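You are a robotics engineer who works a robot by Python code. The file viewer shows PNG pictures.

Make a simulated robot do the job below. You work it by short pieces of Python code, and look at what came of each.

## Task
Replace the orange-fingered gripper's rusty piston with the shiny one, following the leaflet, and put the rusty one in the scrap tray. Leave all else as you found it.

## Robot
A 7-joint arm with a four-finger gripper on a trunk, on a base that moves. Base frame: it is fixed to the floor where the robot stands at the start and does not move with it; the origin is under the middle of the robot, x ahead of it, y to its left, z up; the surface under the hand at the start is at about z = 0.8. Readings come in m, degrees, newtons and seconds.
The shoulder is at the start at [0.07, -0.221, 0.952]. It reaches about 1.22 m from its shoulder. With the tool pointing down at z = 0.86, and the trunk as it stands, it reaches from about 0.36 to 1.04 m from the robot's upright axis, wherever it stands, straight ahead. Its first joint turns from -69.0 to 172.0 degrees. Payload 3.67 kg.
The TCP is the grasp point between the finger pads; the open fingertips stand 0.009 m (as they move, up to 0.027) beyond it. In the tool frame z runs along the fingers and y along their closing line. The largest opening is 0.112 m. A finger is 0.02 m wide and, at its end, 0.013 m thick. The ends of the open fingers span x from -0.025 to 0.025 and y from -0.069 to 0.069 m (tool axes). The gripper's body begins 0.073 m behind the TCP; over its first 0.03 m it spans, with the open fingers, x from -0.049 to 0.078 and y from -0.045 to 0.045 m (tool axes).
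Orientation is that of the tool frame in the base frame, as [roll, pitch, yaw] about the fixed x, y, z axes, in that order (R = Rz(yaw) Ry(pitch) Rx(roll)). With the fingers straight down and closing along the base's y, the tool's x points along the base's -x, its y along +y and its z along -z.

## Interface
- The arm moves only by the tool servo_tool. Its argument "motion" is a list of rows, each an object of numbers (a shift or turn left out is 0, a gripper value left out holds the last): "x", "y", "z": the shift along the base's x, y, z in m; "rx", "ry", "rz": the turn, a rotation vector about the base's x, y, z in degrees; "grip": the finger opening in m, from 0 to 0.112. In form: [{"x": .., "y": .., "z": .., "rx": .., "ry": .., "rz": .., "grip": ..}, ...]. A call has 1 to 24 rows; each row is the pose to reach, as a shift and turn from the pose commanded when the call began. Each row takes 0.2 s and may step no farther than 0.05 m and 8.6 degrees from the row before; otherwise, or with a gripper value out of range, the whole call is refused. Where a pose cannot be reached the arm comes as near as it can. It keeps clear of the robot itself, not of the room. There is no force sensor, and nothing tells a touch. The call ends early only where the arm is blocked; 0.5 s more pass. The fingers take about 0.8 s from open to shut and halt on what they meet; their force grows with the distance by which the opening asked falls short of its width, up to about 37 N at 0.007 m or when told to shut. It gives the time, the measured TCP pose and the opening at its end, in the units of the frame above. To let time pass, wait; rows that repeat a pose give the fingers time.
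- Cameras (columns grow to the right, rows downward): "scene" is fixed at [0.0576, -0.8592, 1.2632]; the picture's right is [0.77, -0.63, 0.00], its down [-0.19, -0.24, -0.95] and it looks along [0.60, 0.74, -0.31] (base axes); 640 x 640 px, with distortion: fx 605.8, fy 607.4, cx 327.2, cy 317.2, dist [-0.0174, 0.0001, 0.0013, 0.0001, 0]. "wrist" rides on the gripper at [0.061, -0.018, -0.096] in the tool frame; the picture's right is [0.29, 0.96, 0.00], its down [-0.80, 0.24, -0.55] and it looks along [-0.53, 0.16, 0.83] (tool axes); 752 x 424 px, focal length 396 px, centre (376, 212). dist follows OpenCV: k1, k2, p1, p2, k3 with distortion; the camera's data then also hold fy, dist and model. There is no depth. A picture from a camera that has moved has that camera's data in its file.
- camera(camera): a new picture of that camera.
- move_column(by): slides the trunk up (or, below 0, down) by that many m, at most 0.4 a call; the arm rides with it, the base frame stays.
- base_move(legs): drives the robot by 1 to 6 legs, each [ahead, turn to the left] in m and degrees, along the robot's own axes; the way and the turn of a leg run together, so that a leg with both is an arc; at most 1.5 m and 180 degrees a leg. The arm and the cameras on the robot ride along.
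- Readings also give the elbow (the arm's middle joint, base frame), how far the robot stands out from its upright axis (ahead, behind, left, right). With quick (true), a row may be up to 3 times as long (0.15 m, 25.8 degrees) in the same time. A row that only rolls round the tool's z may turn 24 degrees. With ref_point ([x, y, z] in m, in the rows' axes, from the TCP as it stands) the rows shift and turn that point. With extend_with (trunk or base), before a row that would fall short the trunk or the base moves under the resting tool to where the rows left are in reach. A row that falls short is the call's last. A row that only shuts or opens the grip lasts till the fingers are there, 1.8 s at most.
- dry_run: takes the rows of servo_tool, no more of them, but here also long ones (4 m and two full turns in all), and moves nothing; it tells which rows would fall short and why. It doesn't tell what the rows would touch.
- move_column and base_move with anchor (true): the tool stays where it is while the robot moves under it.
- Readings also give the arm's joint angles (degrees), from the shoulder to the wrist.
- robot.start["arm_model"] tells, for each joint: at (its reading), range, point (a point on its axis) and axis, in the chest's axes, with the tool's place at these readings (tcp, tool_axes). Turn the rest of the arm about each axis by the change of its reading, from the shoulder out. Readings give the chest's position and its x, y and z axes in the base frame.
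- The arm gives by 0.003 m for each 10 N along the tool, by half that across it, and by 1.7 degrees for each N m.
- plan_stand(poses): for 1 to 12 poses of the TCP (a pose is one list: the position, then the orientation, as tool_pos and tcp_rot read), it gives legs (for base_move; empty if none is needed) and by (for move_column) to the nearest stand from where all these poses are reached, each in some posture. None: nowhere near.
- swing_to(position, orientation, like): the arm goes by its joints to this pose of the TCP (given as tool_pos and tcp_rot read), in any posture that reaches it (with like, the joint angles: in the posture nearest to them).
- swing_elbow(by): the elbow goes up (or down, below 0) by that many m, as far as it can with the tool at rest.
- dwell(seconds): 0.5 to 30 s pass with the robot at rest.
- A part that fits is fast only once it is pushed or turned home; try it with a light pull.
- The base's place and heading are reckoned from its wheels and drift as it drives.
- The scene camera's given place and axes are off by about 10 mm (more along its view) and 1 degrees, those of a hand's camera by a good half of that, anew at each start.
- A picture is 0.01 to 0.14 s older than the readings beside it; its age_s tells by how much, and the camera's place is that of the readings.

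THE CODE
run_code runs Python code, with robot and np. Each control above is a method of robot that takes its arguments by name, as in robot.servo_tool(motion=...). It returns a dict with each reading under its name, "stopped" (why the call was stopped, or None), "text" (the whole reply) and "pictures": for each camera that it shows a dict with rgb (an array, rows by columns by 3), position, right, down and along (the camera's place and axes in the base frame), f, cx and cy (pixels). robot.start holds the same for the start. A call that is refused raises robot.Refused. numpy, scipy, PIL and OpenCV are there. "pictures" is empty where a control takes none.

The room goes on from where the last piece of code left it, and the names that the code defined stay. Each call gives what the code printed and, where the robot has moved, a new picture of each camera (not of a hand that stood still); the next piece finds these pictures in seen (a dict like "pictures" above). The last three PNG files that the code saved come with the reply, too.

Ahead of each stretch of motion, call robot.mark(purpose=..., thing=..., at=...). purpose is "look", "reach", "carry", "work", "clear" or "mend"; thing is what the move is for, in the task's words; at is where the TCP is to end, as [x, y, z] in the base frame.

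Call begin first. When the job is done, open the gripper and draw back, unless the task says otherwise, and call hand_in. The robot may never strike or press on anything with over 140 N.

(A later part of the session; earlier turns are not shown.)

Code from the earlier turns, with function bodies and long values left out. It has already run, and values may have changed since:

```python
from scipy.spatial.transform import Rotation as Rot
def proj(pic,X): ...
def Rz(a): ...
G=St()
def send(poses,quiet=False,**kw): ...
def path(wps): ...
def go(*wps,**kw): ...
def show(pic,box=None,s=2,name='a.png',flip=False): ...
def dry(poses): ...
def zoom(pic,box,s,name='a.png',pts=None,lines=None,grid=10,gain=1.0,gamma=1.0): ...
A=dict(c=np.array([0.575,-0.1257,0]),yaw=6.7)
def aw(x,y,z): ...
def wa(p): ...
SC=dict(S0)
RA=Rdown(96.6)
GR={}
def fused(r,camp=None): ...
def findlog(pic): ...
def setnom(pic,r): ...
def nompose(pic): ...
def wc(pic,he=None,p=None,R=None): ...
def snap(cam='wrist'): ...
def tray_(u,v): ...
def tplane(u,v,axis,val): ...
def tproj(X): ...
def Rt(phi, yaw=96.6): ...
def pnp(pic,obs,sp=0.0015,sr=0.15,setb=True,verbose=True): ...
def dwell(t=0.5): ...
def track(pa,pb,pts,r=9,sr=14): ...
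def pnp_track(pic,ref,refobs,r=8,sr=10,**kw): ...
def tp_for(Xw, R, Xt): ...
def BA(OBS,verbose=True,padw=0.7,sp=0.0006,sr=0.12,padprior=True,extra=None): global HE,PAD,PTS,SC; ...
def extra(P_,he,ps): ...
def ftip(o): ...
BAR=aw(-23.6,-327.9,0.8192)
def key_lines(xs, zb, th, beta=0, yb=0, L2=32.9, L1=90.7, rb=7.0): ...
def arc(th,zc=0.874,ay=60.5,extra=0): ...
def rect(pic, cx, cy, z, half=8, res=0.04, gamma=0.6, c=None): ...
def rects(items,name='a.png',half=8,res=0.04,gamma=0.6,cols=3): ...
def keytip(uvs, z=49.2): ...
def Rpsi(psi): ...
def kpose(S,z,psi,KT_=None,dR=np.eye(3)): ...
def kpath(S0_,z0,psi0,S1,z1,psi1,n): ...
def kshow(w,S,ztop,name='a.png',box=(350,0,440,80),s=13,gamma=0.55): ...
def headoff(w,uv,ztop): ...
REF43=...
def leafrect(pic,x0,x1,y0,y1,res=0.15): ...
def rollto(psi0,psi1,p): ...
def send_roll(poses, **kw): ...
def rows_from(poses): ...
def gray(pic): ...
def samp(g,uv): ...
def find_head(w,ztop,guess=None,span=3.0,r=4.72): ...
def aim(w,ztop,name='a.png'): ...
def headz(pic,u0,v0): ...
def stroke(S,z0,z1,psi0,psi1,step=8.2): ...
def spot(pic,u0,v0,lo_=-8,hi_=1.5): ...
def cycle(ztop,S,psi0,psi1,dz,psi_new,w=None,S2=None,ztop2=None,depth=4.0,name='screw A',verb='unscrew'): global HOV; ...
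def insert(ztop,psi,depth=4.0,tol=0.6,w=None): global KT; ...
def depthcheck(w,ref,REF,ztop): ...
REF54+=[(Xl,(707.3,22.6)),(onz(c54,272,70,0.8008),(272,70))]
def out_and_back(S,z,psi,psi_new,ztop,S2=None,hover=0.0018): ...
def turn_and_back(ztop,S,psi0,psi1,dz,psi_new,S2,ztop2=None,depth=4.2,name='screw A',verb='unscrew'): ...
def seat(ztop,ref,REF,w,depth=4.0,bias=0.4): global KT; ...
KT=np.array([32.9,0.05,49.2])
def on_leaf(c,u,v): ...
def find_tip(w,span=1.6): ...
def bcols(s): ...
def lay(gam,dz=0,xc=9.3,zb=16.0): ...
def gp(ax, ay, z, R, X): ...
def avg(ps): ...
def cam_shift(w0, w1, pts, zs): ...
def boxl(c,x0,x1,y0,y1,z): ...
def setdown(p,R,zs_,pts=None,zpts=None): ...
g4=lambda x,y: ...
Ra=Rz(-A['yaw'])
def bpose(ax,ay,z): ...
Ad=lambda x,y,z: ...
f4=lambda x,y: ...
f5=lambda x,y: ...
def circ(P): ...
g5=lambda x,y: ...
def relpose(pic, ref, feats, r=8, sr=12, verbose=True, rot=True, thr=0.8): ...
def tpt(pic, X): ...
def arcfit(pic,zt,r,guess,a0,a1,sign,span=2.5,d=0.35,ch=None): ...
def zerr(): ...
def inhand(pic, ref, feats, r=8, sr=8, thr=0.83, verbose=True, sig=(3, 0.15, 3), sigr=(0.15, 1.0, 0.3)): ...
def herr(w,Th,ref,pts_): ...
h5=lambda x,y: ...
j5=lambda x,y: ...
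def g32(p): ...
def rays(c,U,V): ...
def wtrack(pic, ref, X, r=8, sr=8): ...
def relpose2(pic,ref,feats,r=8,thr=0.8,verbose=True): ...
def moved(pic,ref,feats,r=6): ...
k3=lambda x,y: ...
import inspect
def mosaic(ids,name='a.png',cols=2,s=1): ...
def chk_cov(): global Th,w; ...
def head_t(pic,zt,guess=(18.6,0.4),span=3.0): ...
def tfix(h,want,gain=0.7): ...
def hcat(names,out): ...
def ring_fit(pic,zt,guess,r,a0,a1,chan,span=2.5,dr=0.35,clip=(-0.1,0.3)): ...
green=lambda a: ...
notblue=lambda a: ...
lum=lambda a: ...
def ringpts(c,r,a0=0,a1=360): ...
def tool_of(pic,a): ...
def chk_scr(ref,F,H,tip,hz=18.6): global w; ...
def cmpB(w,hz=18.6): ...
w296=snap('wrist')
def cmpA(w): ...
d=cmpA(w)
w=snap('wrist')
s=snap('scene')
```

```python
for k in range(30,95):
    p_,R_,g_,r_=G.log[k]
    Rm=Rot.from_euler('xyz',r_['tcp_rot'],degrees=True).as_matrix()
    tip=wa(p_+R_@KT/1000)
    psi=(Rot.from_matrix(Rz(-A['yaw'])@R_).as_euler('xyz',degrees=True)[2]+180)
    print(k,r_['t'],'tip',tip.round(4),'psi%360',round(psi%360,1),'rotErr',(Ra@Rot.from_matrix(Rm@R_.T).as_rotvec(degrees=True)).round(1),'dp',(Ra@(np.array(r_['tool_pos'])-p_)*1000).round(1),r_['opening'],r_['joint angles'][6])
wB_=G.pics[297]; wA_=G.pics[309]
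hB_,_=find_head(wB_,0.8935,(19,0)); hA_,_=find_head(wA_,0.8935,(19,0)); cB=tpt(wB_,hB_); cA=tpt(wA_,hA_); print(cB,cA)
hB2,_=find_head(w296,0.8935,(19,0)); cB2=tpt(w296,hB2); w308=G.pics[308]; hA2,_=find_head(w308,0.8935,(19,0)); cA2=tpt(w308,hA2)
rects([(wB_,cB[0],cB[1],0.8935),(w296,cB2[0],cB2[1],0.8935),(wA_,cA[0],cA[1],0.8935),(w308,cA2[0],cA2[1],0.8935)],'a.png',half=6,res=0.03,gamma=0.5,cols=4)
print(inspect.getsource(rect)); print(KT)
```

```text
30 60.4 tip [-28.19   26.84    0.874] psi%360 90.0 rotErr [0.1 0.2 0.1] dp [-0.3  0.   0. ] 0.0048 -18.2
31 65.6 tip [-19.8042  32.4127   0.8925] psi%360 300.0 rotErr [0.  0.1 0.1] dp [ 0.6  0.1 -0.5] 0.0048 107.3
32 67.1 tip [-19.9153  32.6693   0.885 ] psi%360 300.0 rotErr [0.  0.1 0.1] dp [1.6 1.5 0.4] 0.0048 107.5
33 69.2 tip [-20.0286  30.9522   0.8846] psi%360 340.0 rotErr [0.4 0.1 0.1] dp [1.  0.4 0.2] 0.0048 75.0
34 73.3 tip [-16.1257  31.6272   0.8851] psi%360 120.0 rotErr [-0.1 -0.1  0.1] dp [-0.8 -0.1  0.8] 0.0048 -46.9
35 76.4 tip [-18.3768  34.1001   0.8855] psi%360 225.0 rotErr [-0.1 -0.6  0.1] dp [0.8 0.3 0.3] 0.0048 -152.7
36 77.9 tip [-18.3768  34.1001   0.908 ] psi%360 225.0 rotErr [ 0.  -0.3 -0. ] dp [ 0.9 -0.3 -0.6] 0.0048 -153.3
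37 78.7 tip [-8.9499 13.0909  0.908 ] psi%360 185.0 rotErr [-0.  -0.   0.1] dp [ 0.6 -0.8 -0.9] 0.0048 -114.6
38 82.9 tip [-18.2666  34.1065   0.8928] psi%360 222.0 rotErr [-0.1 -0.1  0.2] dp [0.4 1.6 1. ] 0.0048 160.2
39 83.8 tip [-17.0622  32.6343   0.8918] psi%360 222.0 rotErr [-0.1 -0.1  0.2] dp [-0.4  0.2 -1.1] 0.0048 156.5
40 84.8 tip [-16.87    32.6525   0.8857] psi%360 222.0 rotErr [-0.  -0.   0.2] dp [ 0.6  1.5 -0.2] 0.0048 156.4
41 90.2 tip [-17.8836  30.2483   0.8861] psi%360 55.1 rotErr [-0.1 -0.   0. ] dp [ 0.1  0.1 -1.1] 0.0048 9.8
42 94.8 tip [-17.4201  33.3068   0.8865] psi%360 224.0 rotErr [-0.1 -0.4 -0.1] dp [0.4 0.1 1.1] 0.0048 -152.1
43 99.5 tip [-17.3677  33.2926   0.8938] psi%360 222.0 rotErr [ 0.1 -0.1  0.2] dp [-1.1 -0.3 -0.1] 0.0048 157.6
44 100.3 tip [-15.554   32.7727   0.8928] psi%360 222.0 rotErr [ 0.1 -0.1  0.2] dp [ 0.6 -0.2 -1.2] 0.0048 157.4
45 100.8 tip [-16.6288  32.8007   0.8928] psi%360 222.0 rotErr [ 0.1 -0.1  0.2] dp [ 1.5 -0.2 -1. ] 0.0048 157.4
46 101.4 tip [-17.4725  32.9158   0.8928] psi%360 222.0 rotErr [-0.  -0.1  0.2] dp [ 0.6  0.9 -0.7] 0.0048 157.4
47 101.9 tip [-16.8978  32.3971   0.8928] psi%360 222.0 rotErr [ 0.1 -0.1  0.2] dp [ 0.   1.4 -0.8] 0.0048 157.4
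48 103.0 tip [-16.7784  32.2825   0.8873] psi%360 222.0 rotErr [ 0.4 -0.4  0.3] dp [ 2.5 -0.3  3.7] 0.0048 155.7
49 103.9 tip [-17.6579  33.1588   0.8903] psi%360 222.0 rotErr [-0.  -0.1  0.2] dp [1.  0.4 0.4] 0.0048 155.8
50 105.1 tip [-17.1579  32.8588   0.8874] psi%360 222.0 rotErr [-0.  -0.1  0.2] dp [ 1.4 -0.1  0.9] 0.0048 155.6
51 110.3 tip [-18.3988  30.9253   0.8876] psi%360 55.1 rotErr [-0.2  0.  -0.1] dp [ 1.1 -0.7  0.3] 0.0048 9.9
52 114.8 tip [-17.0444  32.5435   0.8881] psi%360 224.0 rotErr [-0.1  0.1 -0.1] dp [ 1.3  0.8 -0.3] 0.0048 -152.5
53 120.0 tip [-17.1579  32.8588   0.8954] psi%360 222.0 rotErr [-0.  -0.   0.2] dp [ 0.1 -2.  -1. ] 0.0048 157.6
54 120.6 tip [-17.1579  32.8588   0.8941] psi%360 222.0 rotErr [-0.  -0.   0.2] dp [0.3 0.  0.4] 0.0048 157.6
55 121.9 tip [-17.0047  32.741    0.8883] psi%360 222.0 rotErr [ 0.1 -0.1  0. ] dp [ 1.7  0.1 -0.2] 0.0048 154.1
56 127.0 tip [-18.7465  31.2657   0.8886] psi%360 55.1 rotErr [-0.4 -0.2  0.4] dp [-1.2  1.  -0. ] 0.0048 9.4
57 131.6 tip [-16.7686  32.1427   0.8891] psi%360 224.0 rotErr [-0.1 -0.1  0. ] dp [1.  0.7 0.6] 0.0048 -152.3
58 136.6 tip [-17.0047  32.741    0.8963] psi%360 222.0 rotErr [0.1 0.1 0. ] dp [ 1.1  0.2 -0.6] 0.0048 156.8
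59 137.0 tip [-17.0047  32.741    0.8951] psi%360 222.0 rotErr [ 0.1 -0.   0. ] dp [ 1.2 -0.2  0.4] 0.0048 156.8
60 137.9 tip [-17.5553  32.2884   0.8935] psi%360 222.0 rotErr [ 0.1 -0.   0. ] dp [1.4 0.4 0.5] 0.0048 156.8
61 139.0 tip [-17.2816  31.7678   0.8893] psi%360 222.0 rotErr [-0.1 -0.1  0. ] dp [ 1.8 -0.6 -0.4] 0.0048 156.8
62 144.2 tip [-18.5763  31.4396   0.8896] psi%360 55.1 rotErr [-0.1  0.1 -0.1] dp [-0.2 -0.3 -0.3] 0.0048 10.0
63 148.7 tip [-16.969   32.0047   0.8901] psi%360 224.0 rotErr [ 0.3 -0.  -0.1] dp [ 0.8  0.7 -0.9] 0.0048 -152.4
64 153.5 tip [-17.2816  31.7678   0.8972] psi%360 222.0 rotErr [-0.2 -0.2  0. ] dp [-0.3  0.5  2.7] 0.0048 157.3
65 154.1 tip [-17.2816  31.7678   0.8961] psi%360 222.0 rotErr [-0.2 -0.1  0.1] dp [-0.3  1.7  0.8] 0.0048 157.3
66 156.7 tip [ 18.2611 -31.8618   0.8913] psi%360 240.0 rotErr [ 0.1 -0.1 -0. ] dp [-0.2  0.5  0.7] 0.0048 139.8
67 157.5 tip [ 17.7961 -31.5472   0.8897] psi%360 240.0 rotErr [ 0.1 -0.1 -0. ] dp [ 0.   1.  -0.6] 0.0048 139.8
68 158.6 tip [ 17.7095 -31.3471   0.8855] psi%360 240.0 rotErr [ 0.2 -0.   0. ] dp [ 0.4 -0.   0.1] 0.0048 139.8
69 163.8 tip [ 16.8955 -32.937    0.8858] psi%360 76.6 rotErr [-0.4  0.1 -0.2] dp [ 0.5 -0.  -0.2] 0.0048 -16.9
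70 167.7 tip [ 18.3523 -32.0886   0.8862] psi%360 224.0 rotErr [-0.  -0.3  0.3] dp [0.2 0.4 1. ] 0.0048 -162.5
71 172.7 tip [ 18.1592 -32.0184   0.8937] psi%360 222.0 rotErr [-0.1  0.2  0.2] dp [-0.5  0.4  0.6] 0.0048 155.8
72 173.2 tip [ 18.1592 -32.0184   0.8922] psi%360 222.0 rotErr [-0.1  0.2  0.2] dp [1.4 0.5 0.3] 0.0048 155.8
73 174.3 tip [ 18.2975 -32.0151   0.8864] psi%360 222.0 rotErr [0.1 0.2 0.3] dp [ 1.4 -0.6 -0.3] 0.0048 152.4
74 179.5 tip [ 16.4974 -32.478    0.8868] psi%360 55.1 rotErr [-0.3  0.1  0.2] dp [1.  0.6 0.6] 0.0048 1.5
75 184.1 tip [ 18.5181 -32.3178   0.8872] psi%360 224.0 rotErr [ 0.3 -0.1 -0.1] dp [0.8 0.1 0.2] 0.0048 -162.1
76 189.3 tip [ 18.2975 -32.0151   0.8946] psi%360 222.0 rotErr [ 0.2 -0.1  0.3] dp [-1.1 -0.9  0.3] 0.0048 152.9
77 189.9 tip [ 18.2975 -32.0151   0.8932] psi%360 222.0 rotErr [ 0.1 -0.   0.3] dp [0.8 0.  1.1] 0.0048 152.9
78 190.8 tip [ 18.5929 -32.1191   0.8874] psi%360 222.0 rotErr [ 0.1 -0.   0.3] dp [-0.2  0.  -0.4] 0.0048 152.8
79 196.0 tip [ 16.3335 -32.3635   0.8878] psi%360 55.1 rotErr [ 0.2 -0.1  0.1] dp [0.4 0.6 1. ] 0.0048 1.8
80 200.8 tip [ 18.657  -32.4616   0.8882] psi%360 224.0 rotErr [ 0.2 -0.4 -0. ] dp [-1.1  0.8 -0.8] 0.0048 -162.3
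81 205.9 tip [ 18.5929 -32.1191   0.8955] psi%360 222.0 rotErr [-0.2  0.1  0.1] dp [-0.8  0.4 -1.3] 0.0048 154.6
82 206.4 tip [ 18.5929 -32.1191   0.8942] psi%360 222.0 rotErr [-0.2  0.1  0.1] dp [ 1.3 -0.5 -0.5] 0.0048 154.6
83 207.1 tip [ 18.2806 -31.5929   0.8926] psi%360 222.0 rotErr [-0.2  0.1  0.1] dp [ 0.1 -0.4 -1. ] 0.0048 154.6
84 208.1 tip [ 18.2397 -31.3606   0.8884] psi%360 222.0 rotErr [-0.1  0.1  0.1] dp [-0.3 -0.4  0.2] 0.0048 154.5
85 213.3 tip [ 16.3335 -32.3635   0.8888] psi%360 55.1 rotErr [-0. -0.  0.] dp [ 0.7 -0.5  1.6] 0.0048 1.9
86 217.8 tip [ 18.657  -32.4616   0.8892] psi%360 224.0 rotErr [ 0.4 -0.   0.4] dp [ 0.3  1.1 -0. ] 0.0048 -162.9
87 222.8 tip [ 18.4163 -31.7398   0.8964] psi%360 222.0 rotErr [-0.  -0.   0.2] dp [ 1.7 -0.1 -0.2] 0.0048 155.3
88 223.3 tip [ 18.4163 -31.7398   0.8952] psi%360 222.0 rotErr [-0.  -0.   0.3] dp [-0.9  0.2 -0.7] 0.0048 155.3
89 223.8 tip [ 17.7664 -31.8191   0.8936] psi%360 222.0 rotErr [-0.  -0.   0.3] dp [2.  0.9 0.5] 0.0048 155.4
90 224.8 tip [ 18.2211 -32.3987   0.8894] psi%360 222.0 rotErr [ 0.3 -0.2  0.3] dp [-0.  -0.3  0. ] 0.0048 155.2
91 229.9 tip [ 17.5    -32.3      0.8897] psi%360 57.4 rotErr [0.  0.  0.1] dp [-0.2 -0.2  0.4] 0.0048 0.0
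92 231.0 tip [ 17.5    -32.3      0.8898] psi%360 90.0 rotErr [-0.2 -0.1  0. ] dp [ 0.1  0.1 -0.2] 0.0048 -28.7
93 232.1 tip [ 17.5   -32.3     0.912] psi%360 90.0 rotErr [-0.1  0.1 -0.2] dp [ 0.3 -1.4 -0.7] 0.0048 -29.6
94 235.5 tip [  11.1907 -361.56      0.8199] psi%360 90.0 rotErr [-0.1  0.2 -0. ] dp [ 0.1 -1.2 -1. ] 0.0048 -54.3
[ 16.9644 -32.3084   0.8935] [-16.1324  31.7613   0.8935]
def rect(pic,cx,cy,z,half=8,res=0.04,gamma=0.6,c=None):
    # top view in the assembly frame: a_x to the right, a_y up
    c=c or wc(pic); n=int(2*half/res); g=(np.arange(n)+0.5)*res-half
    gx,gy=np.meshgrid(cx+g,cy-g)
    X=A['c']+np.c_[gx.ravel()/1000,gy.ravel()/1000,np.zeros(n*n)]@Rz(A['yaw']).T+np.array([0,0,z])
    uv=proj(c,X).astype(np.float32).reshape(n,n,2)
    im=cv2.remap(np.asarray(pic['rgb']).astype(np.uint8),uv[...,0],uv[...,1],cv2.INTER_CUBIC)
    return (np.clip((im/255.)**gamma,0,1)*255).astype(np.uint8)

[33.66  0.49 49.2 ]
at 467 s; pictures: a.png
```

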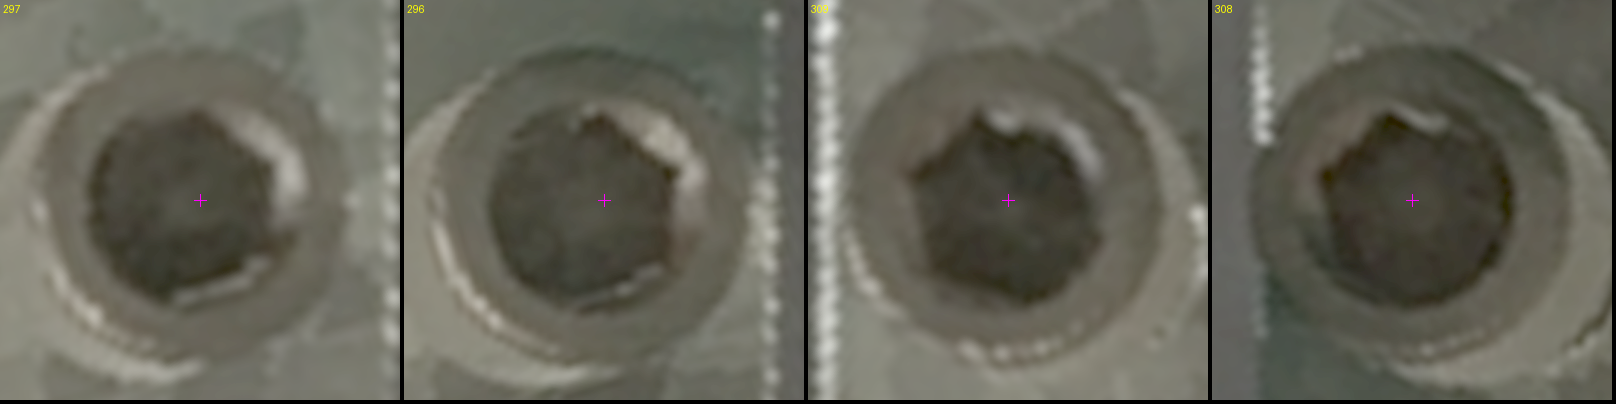

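```python
hexA,hexB=44.0,22.0
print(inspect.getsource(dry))
wps=[dict(p=aw(-48,-50,0.945),R=Rpsi(118),g=0.012),dict(p=aw(-56,-280,0.905),R=Rt(22)),dict(p=tp_for(BAR,Rt(30),[0,0,62]),R=Rt(30)),dict(p=tp_for(BAR,Rt(30),[0,0,38]),step=0.012)]
print(len(path(wps)))
dry(*wps)
```

```text
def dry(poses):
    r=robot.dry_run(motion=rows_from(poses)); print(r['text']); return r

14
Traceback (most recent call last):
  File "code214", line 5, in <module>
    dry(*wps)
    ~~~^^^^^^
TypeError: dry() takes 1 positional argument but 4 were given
at 467 s; pictures: none, as the robot has not moved
```

```python
r_=dry(path(wps))
if 'short' not in r_['text'].lower() or 'no row' in r_['text'].lower() or 'all' in r_['text'].lower():
    robot.mark(purpose='reach',thing='hex key',at=GR['key'][0].tolist())
    go(*wps)
    w=snap('wrist'); mosaic([w['id'],110,31,33],'a.png')
```

```text
every row is in reach
 t 470.5 cmd [-42.6, -327.9, 0.8521] errMeas [-0.8 -0.4  0.7] errFK [-0.7  1.  -0. ] rot [-0.1  0.2  0. ] open 0.0113 J [143.3, 98.0, 39.2, 133.8, -109.4, -70.9, -56.0] chestz 1.054 
pic 311 wrist
at 471 s; pictures: scene, wrist, a.png
```

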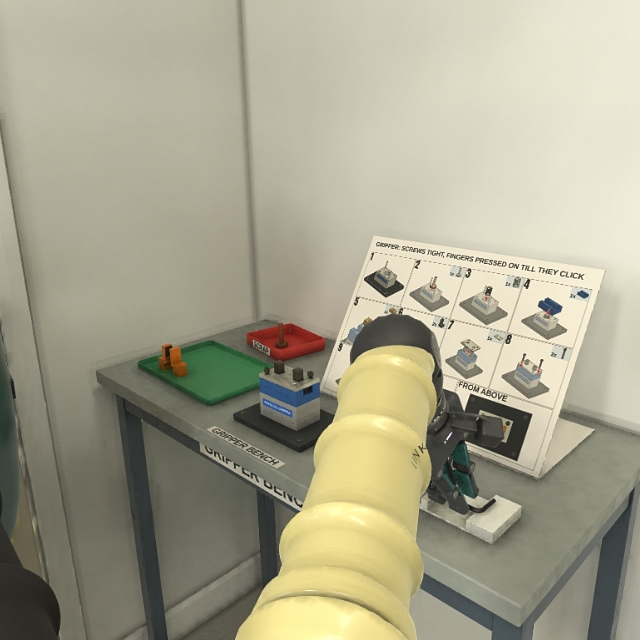

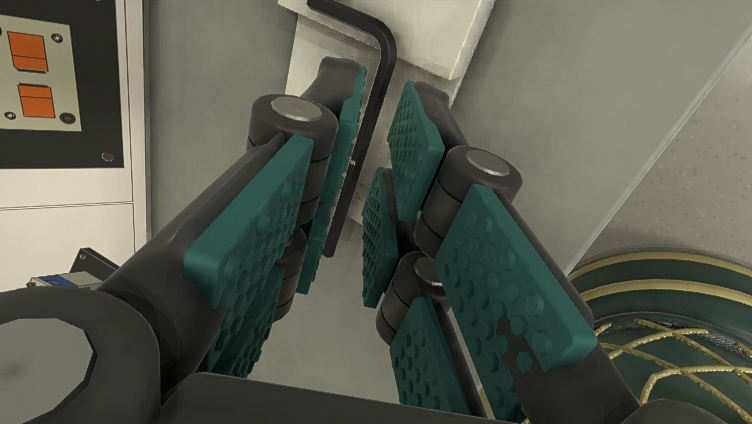

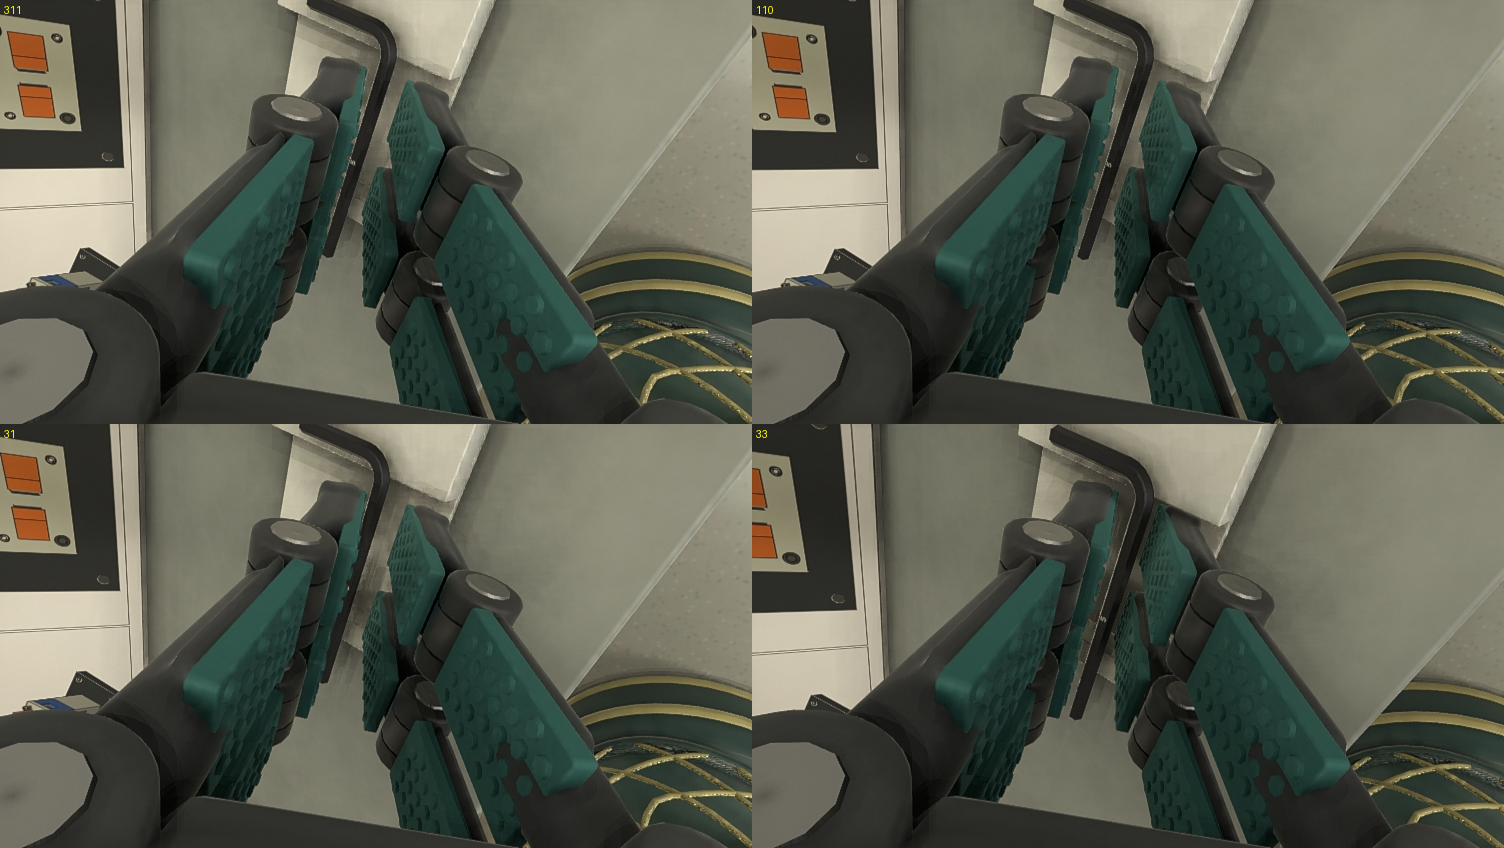

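```python
go(dict(p=tp_for(BAR,Rt(30),[0,0,27]),n=2),dict(p=tp_for(BAR,Rt(30),[0,0,17]),n=3))
w=snap('wrist'); r33=G.pics[33]
FK33=[((300,8),0.8217),((386,52),0.8217),((324,293),0.8217),((351,195),0.8217),((470,100),0.8167),((288,32),0.8167),((86,174),0.815),((104,187),0.81)]
relpose2(w,r33,FK33)
mosaic([w['id'],33],'a.png',s=1.2)
```

```text
t 471.8 cmd [-32.1, -327.9, 0.8339] errMeas [ 0.2  0.2 -0.6] errFK [-0.9  0.9 -2.1] rot [-0.2  0.3  0.1] open 0.0113 J [142.0, 96.0, 36.8, 132.6, -111.1, -67.4, -54.8] chestz 1.054 
pic 312 wrist
rel2 312 to 33 dA [-1.24 -0.21  0.41] drot [-0.29  0.36 -0.08] match [0.96 0.94 0.99 0.89 0.92 0.98 0.88 0.99] res [1.2 2.  0.1 0.3 1.9 1.3 0.1 0.2]
at 472 s; pictures: scene, wrist, a.png
```

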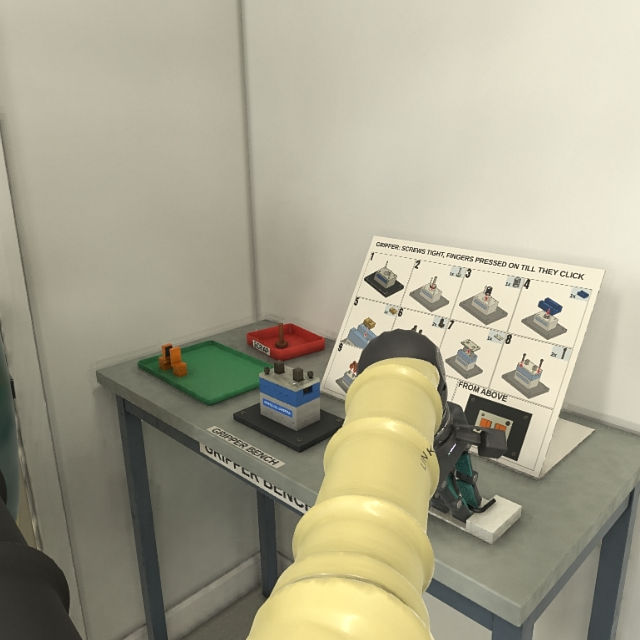

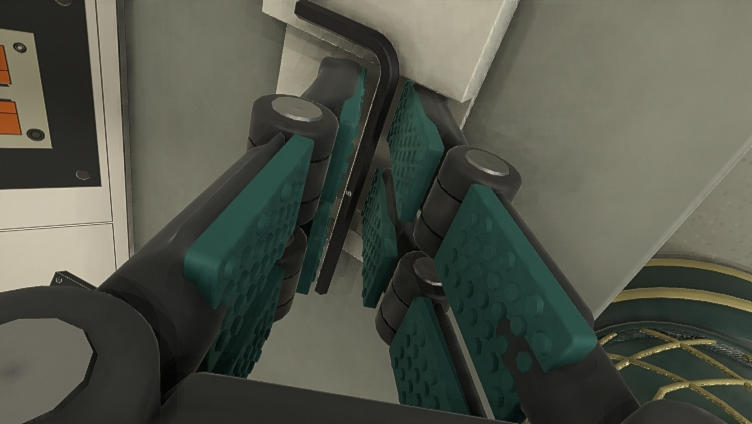

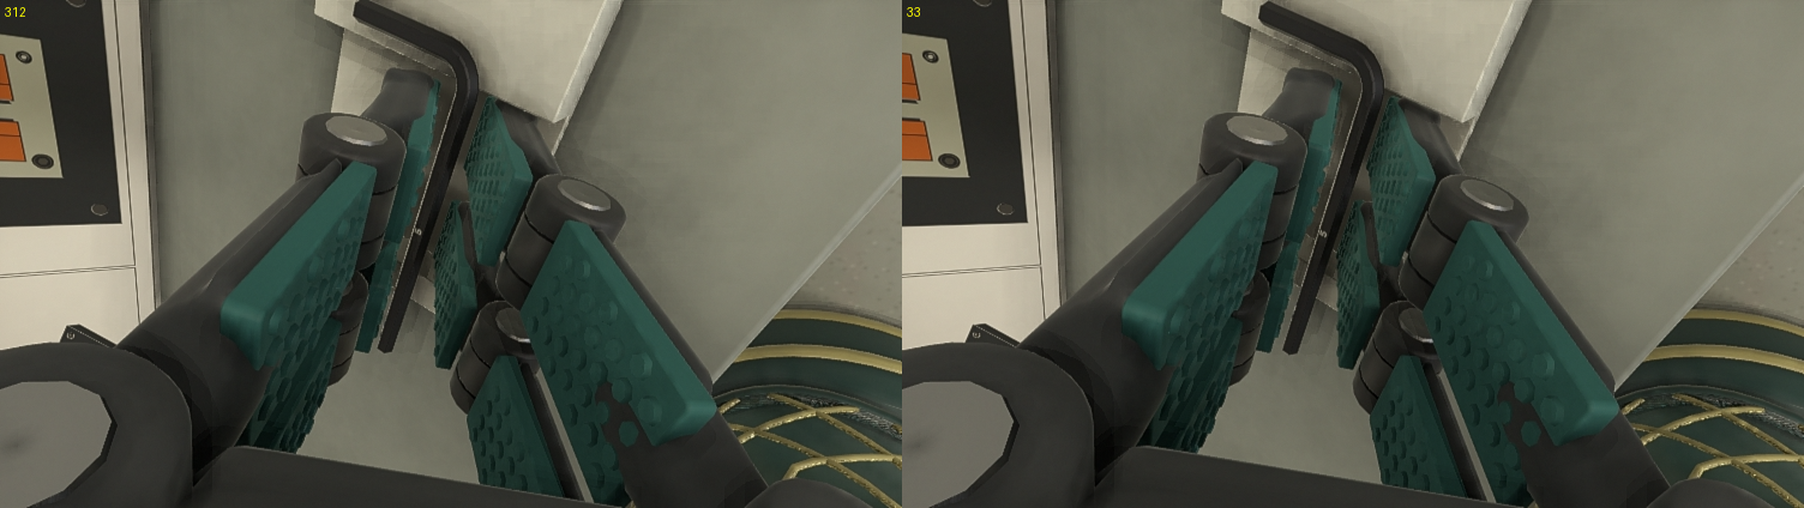

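```python
pk_=tp_for(BAR,Rt(30),[0,-0.25,15.5])
go(dict(p=pk_,n=1),dict(g=0.0,n=1))
w=snap('wrist'); w313=w
if 0.0045<G.last['opening']<0.0065:
    robot.mark(purpose='carry',thing='hex key',at=aw(-61,66,0.9065).tolist())
    go(dict(p=pk_+Ad(0,0,10),n=2),dict(p=pk_+Ad(0,0,40),n=2))
    w=snap('wrist')
    print(track(G.pics[36],w,[(300,10),(386,55)],8,8))
mosaic([w313['id'],35,w['id'],36],'a.png')
```

```text
t 472.4 cmd [-31.5665, -327.9, 0.8325] errMeas [-2.2  0.3  0.9] errFK [-1.3  1.8 -0.5] rot [-0.   0.1  0.1] open 0.0048 J [142.0, 96.1, 36.8, 132.7, -111.2, -67.2, -54.7] chestz 1.054 
pic 313 wrist
 t 473.7 cmd [-31.5665, -327.9, 0.8725] errMeas [-0.9  0.2 -0.2] errFK [-1.5  0.8 -0.6] rot [-0.1  0.2  0.1] open 0.0048 J [144.1, 95.8, 40.2, 132.7, -107.0, -71.2, -55.8] chestz 1.054 
pic 314 wrist
[[300.7177   4.6189   0.8442]
 [386.0843  47.       0.9077]]
at 474 s; pictures: scene, wrist, a.png
```

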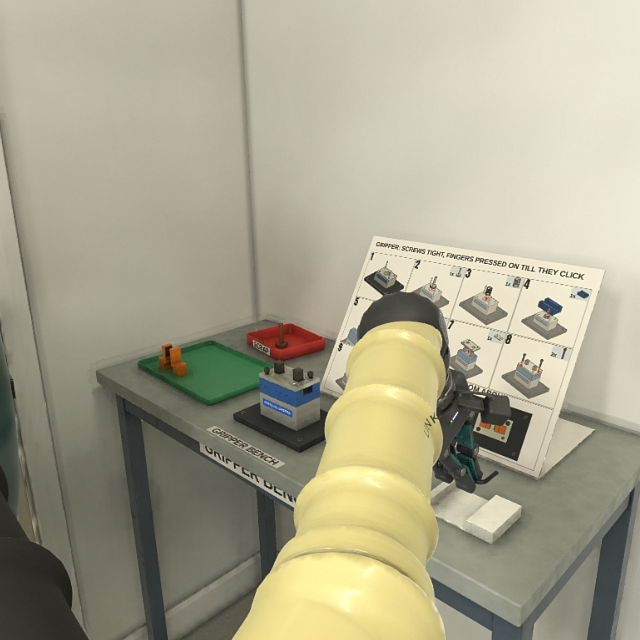

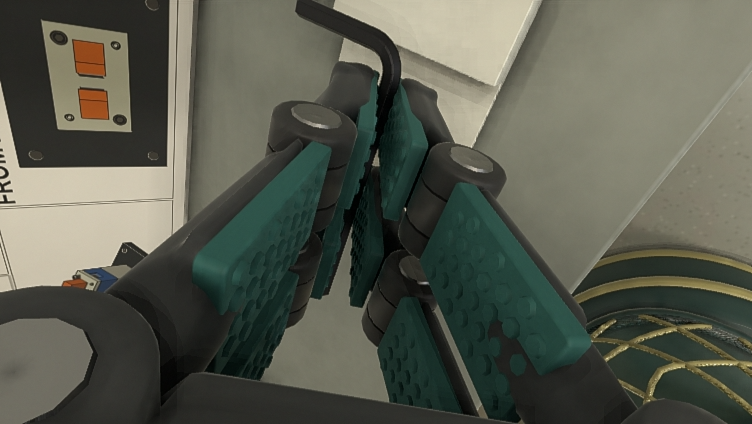

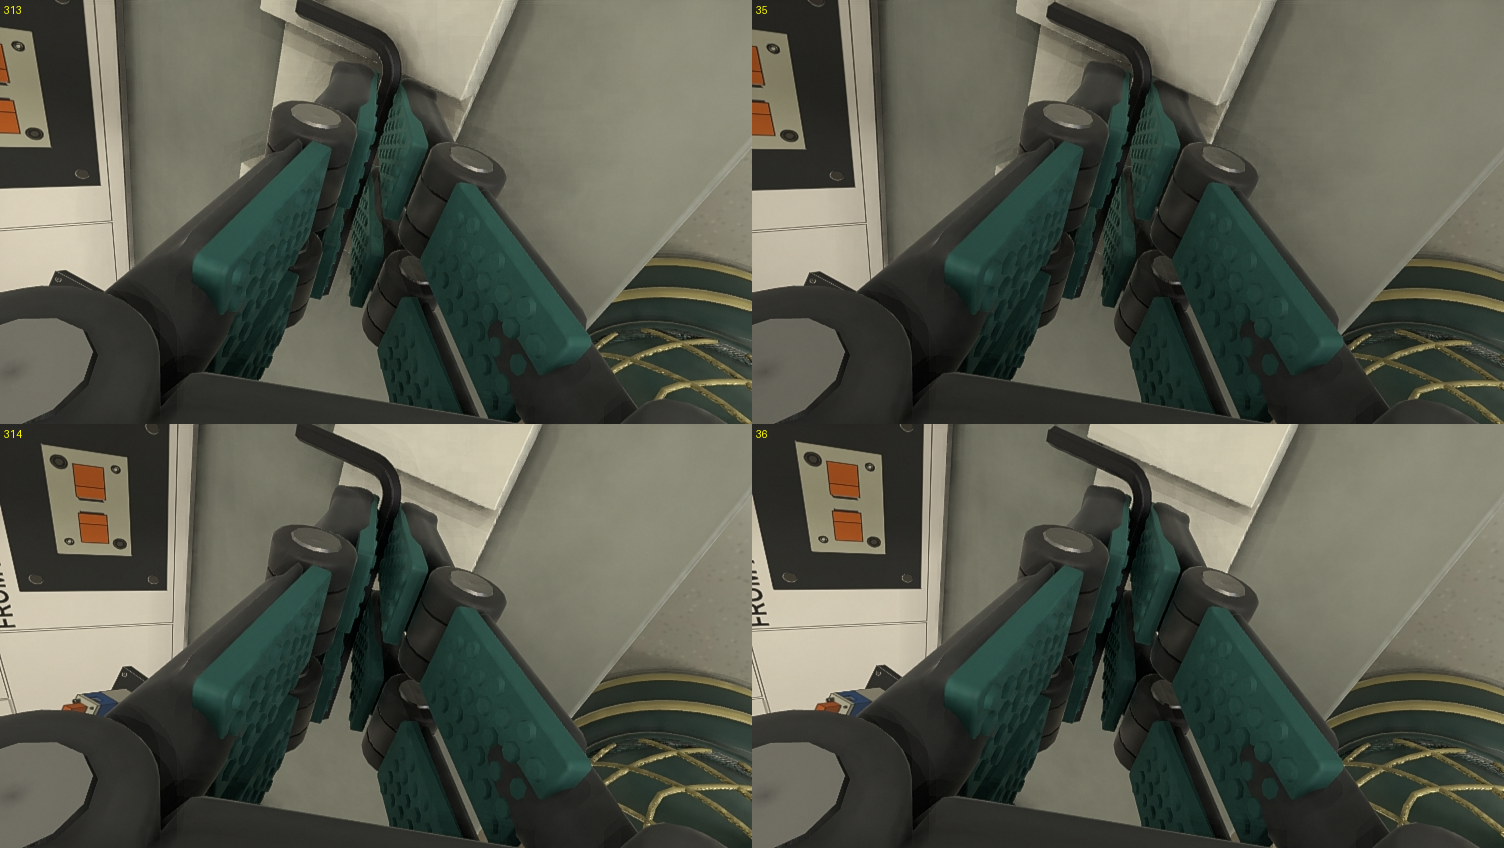

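```python
go(dict(p=aw(-45,-280,0.93),R=Rt(22)),dict(p=aw(-62,-20,0.945),R=Rt(0)),dict(p=aw(-62,60,0.918)),dict(p=aw(-61,66,0.9065),step=0.007))
w=snap('wrist'); mosaic([w['id'],37],'a.png',s=1.2)
s=snap('scene'); zoom(s,(215,320,335,420),7,'b.png')
```

```text
t 477.2 cmd [-61.0, 66.0, 0.9065] errMeas [-0.3  1.4 -0.7] errFK [-0.2  2.1  0.3] rot [-0.2 -0.2 -0.2] open 0.0048 J [131.6, 34.8, 55.9, 133.0, -68.8, -63.4, -13.5] chestz 1.0518 
pic 315 wrist
pic 316 scene
at 477 s; pictures: scene, wrist, a.png, b.png
```

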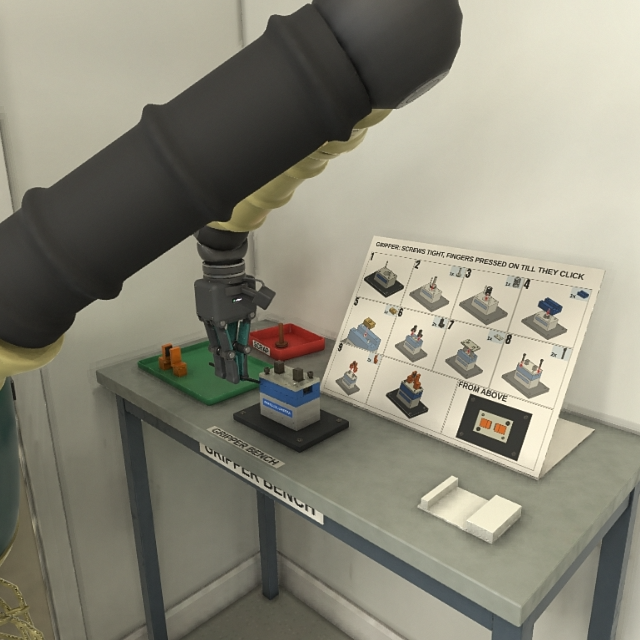

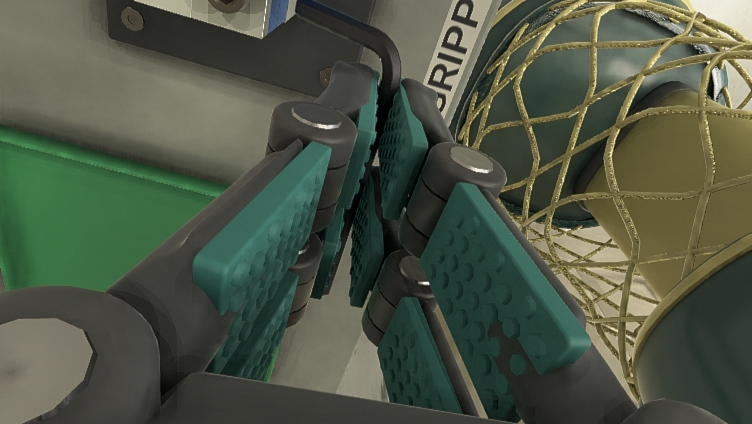

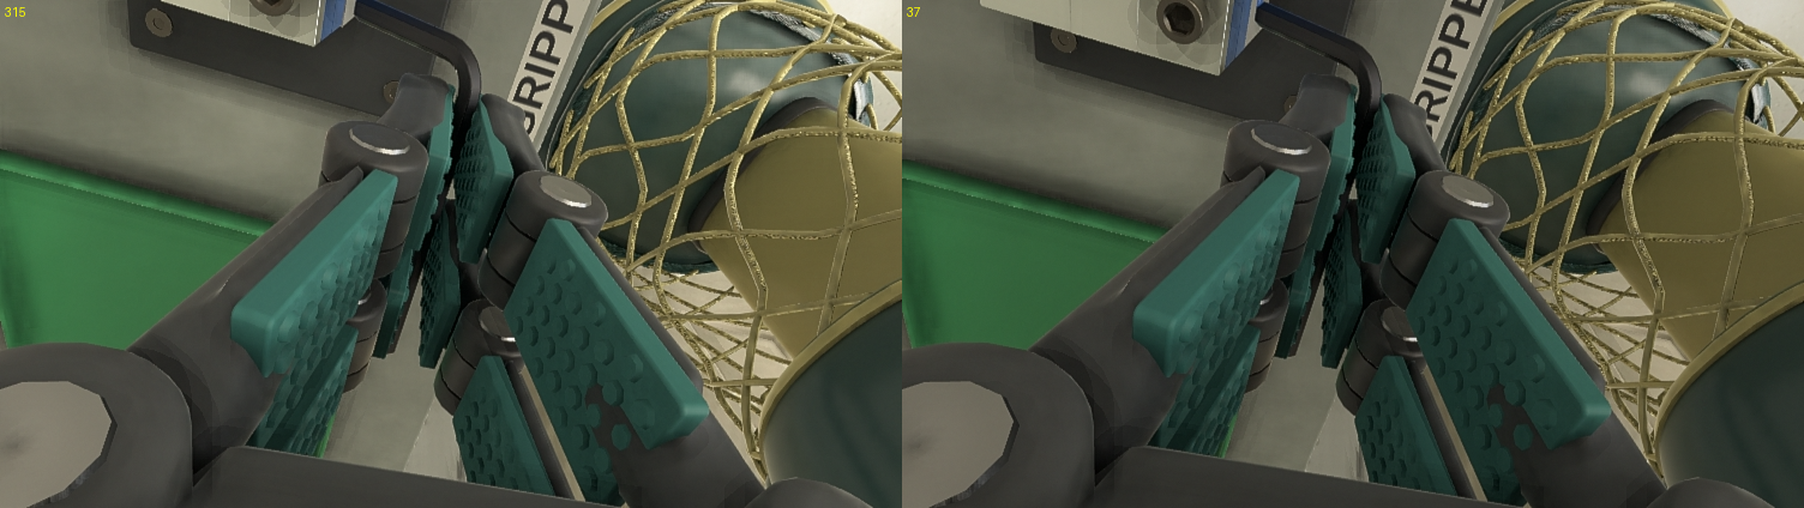

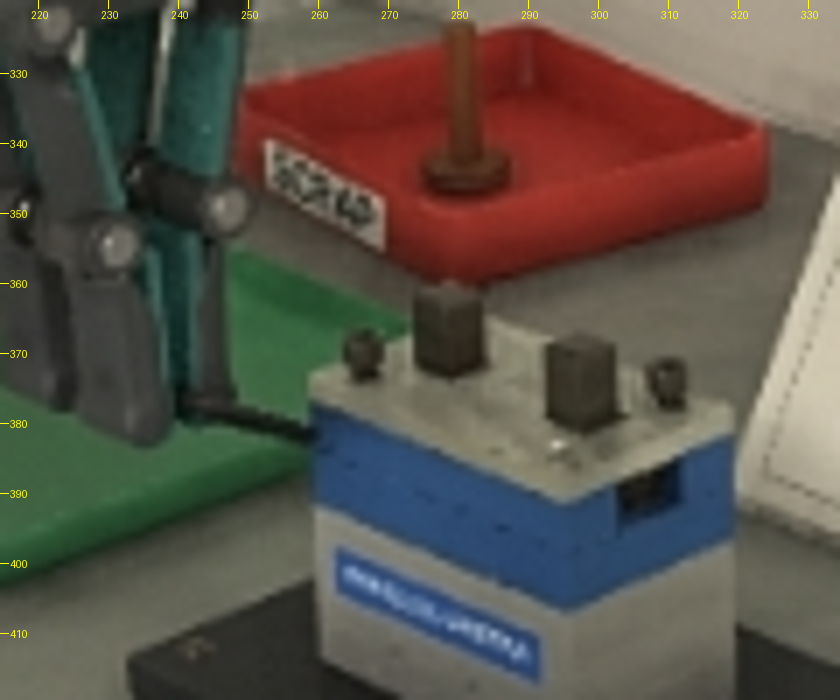

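```python
robot.mark(purpose='work',thing='hex key: roll its short arm down in the fingers',at=arc(0,ay=65,extra=0.8).tolist())
ps=[arc(60,ay=65,extra=-2),arc(60,ay=65)]+[arc(t_,ay=65,extra=1.5) for t_ in np.linspace(58,30,8)]+[arc(t_,ay=65,extra=1.2) for t_ in np.linspace(26,1,7)]+[arc(0,ay=65,extra=0.8)]
send([(q,RA,None) for q in ps])
w=snap('wrist'); s=snap('scene'); mosaic([w['id'],41],'a.png',s=1.2); zoom(s,(215,320,335,420),7,'b.png')
zoom(w,(365,5,430,75),10,'t1.png',gamma=0.55); zoom(G.pics[41],(365,5,430,75),10,'t2.png',gamma=0.55); hcat(['t1.png','t2.png'],'c.png')
```

```text
t 481.0 cmd [-27.7, 65.0, 0.9232] errMeas [0.4 1.4 0.8] errFK [0.2 1.  0.7] rot [-0.1  0.  -0.4] open 0.0049 J [131.2, 34.7, 56.8, 128.3, -66.4, -65.7, -17.7] chestz 1.0523 
pic 317 wrist
pic 318 scene
at 481 s; pictures: scene, wrist, a.png, b.png, c.png
```

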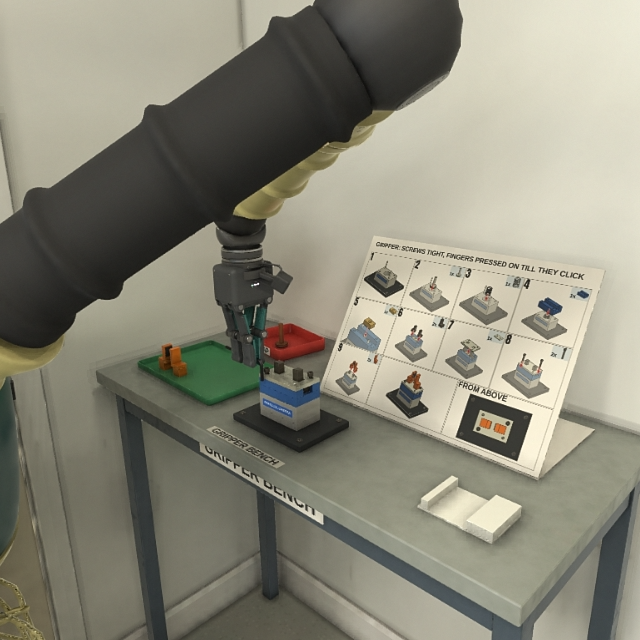

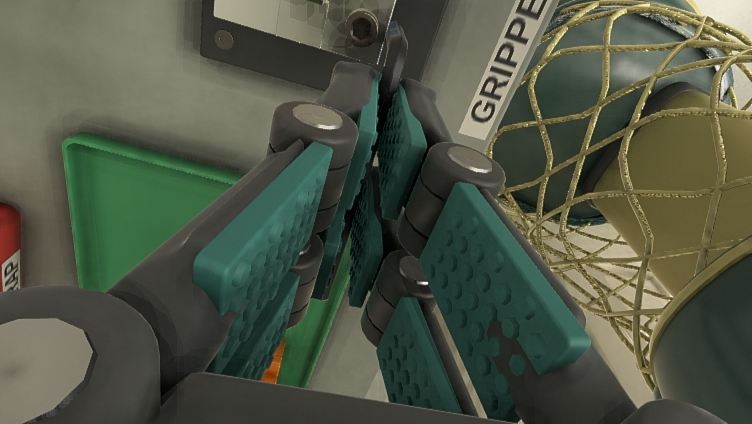

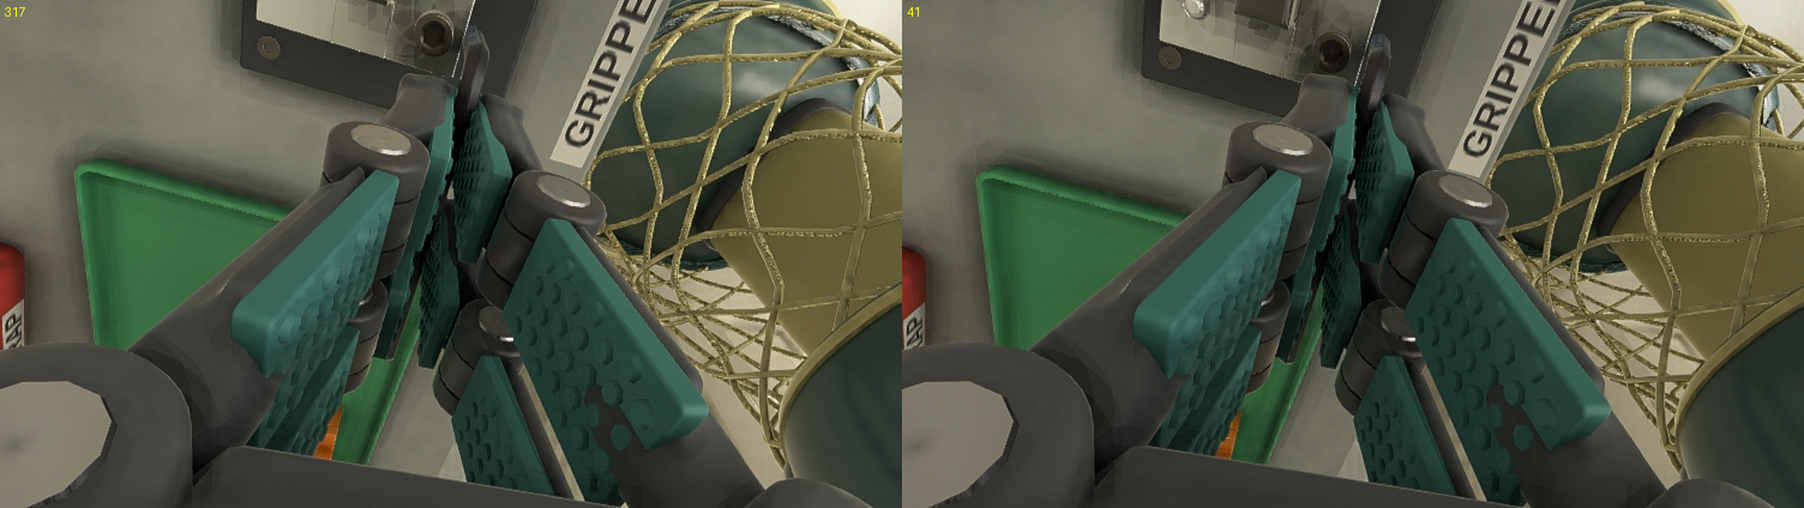

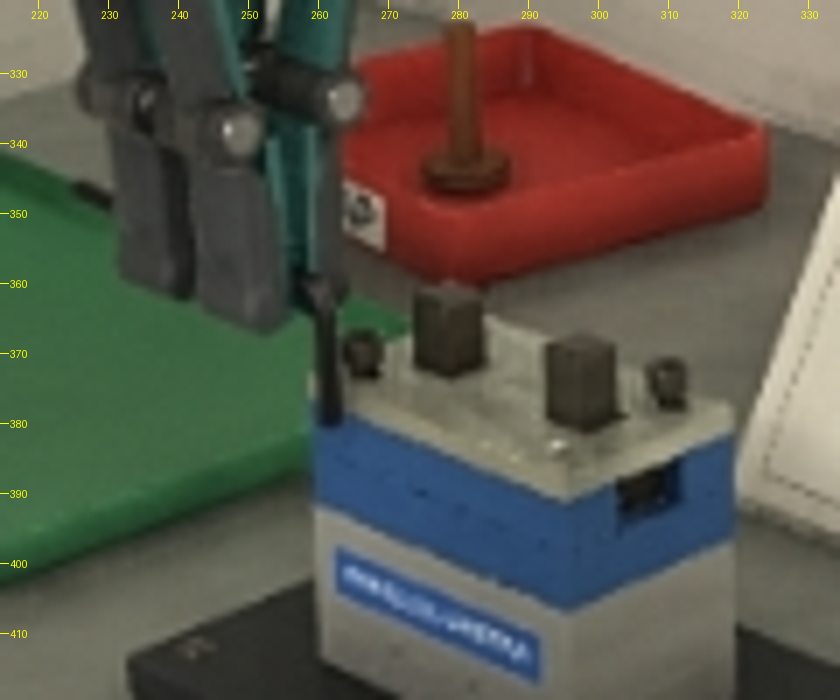

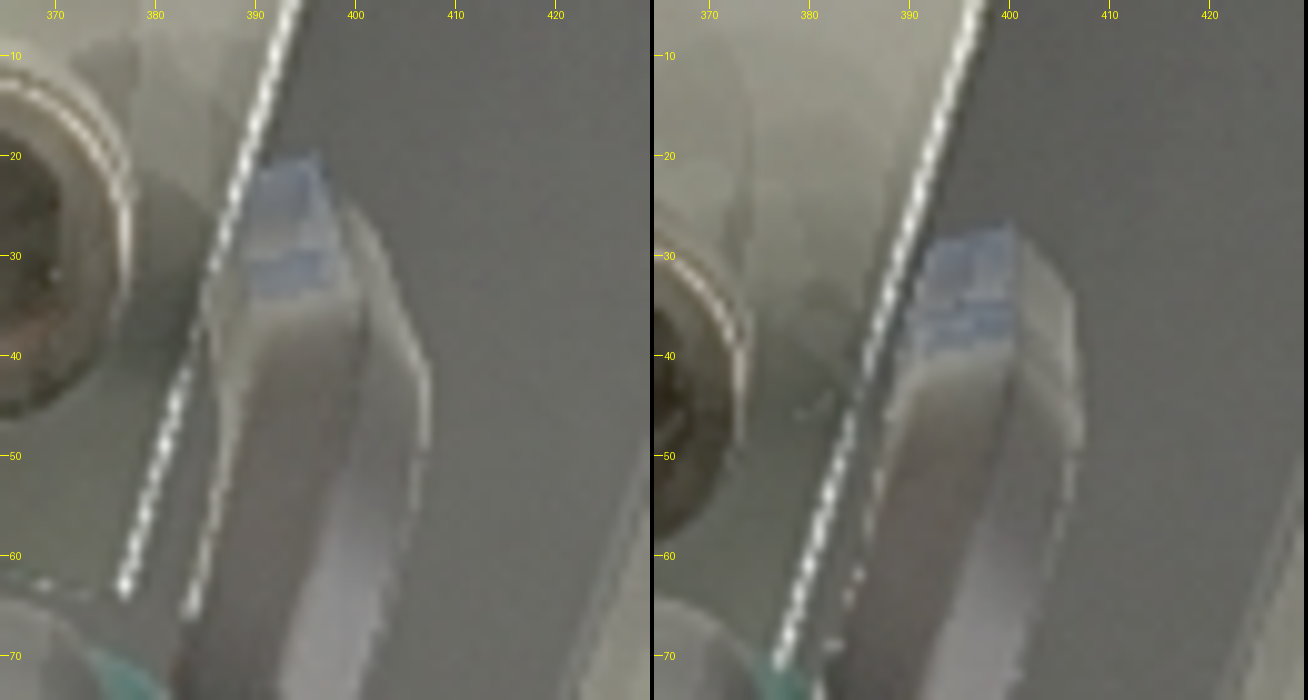

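```python
w317=w; s318=s
print(tplane(396,20,2,0.0492),tplane(400.3,27,2,0.0492))
zoom(s318,(245,350,280,390),18,'t1.png',gamma=0.6,grid=5); zoom(G.pics[42],(245,350,280,390),18,'t2.png',gamma=0.6,grid=5); hcat(['t1.png','t2.png'],'a.png')
print(wa(w317['np']),wa(nompose(G.pics[41])[0]))
print(proj(SC if not callable(SC) else SC(),np.array([aw(-28.5,32,0.874),aw(-28.5,32,0.873),aw(-28.5,28.5,0.874)])))
print(REF54, REF43)
for i in (49,51,57,63,69):
    pc=G.pics[i]; print(i,pc['rgb'].shape)
```

```text
[36.7011 -0.0093 49.2   ] [35.1084  2.0261 49.2   ]
[-27.5467  65.5883   0.9236] [-27.7539  60.6115   0.9231]
[[261.4637 381.3671]
 [261.4925 381.9472]
 [262.8858 381.9664]]
[('screwB', (557.2, 134.5)), ('covBR', (579.5, 141.7)), ('covFL', (363.8, 17.5)), (array([ 0.6966, -0.1713,  0.8141]), (707.3, 22.6)), (array([ 0.4759, -0.1008,  0.8008]), (272, 70))] [('boltFR', (229.6, 103.2)), ('boltBL', (517, 46.7)), ('dowelL', (457.2, 104)), ('covFR', (248.3, 148.3)), ('covBL', (492.2, 98.3)), ('leafi', (543.3, 170.3))]
49 (424, 752, 3)
51 (424, 752, 3)
57 (424, 752, 3)
63 (424, 752, 3)
69 (424, 752, 3)
at 481 s; pictures: a.png
```

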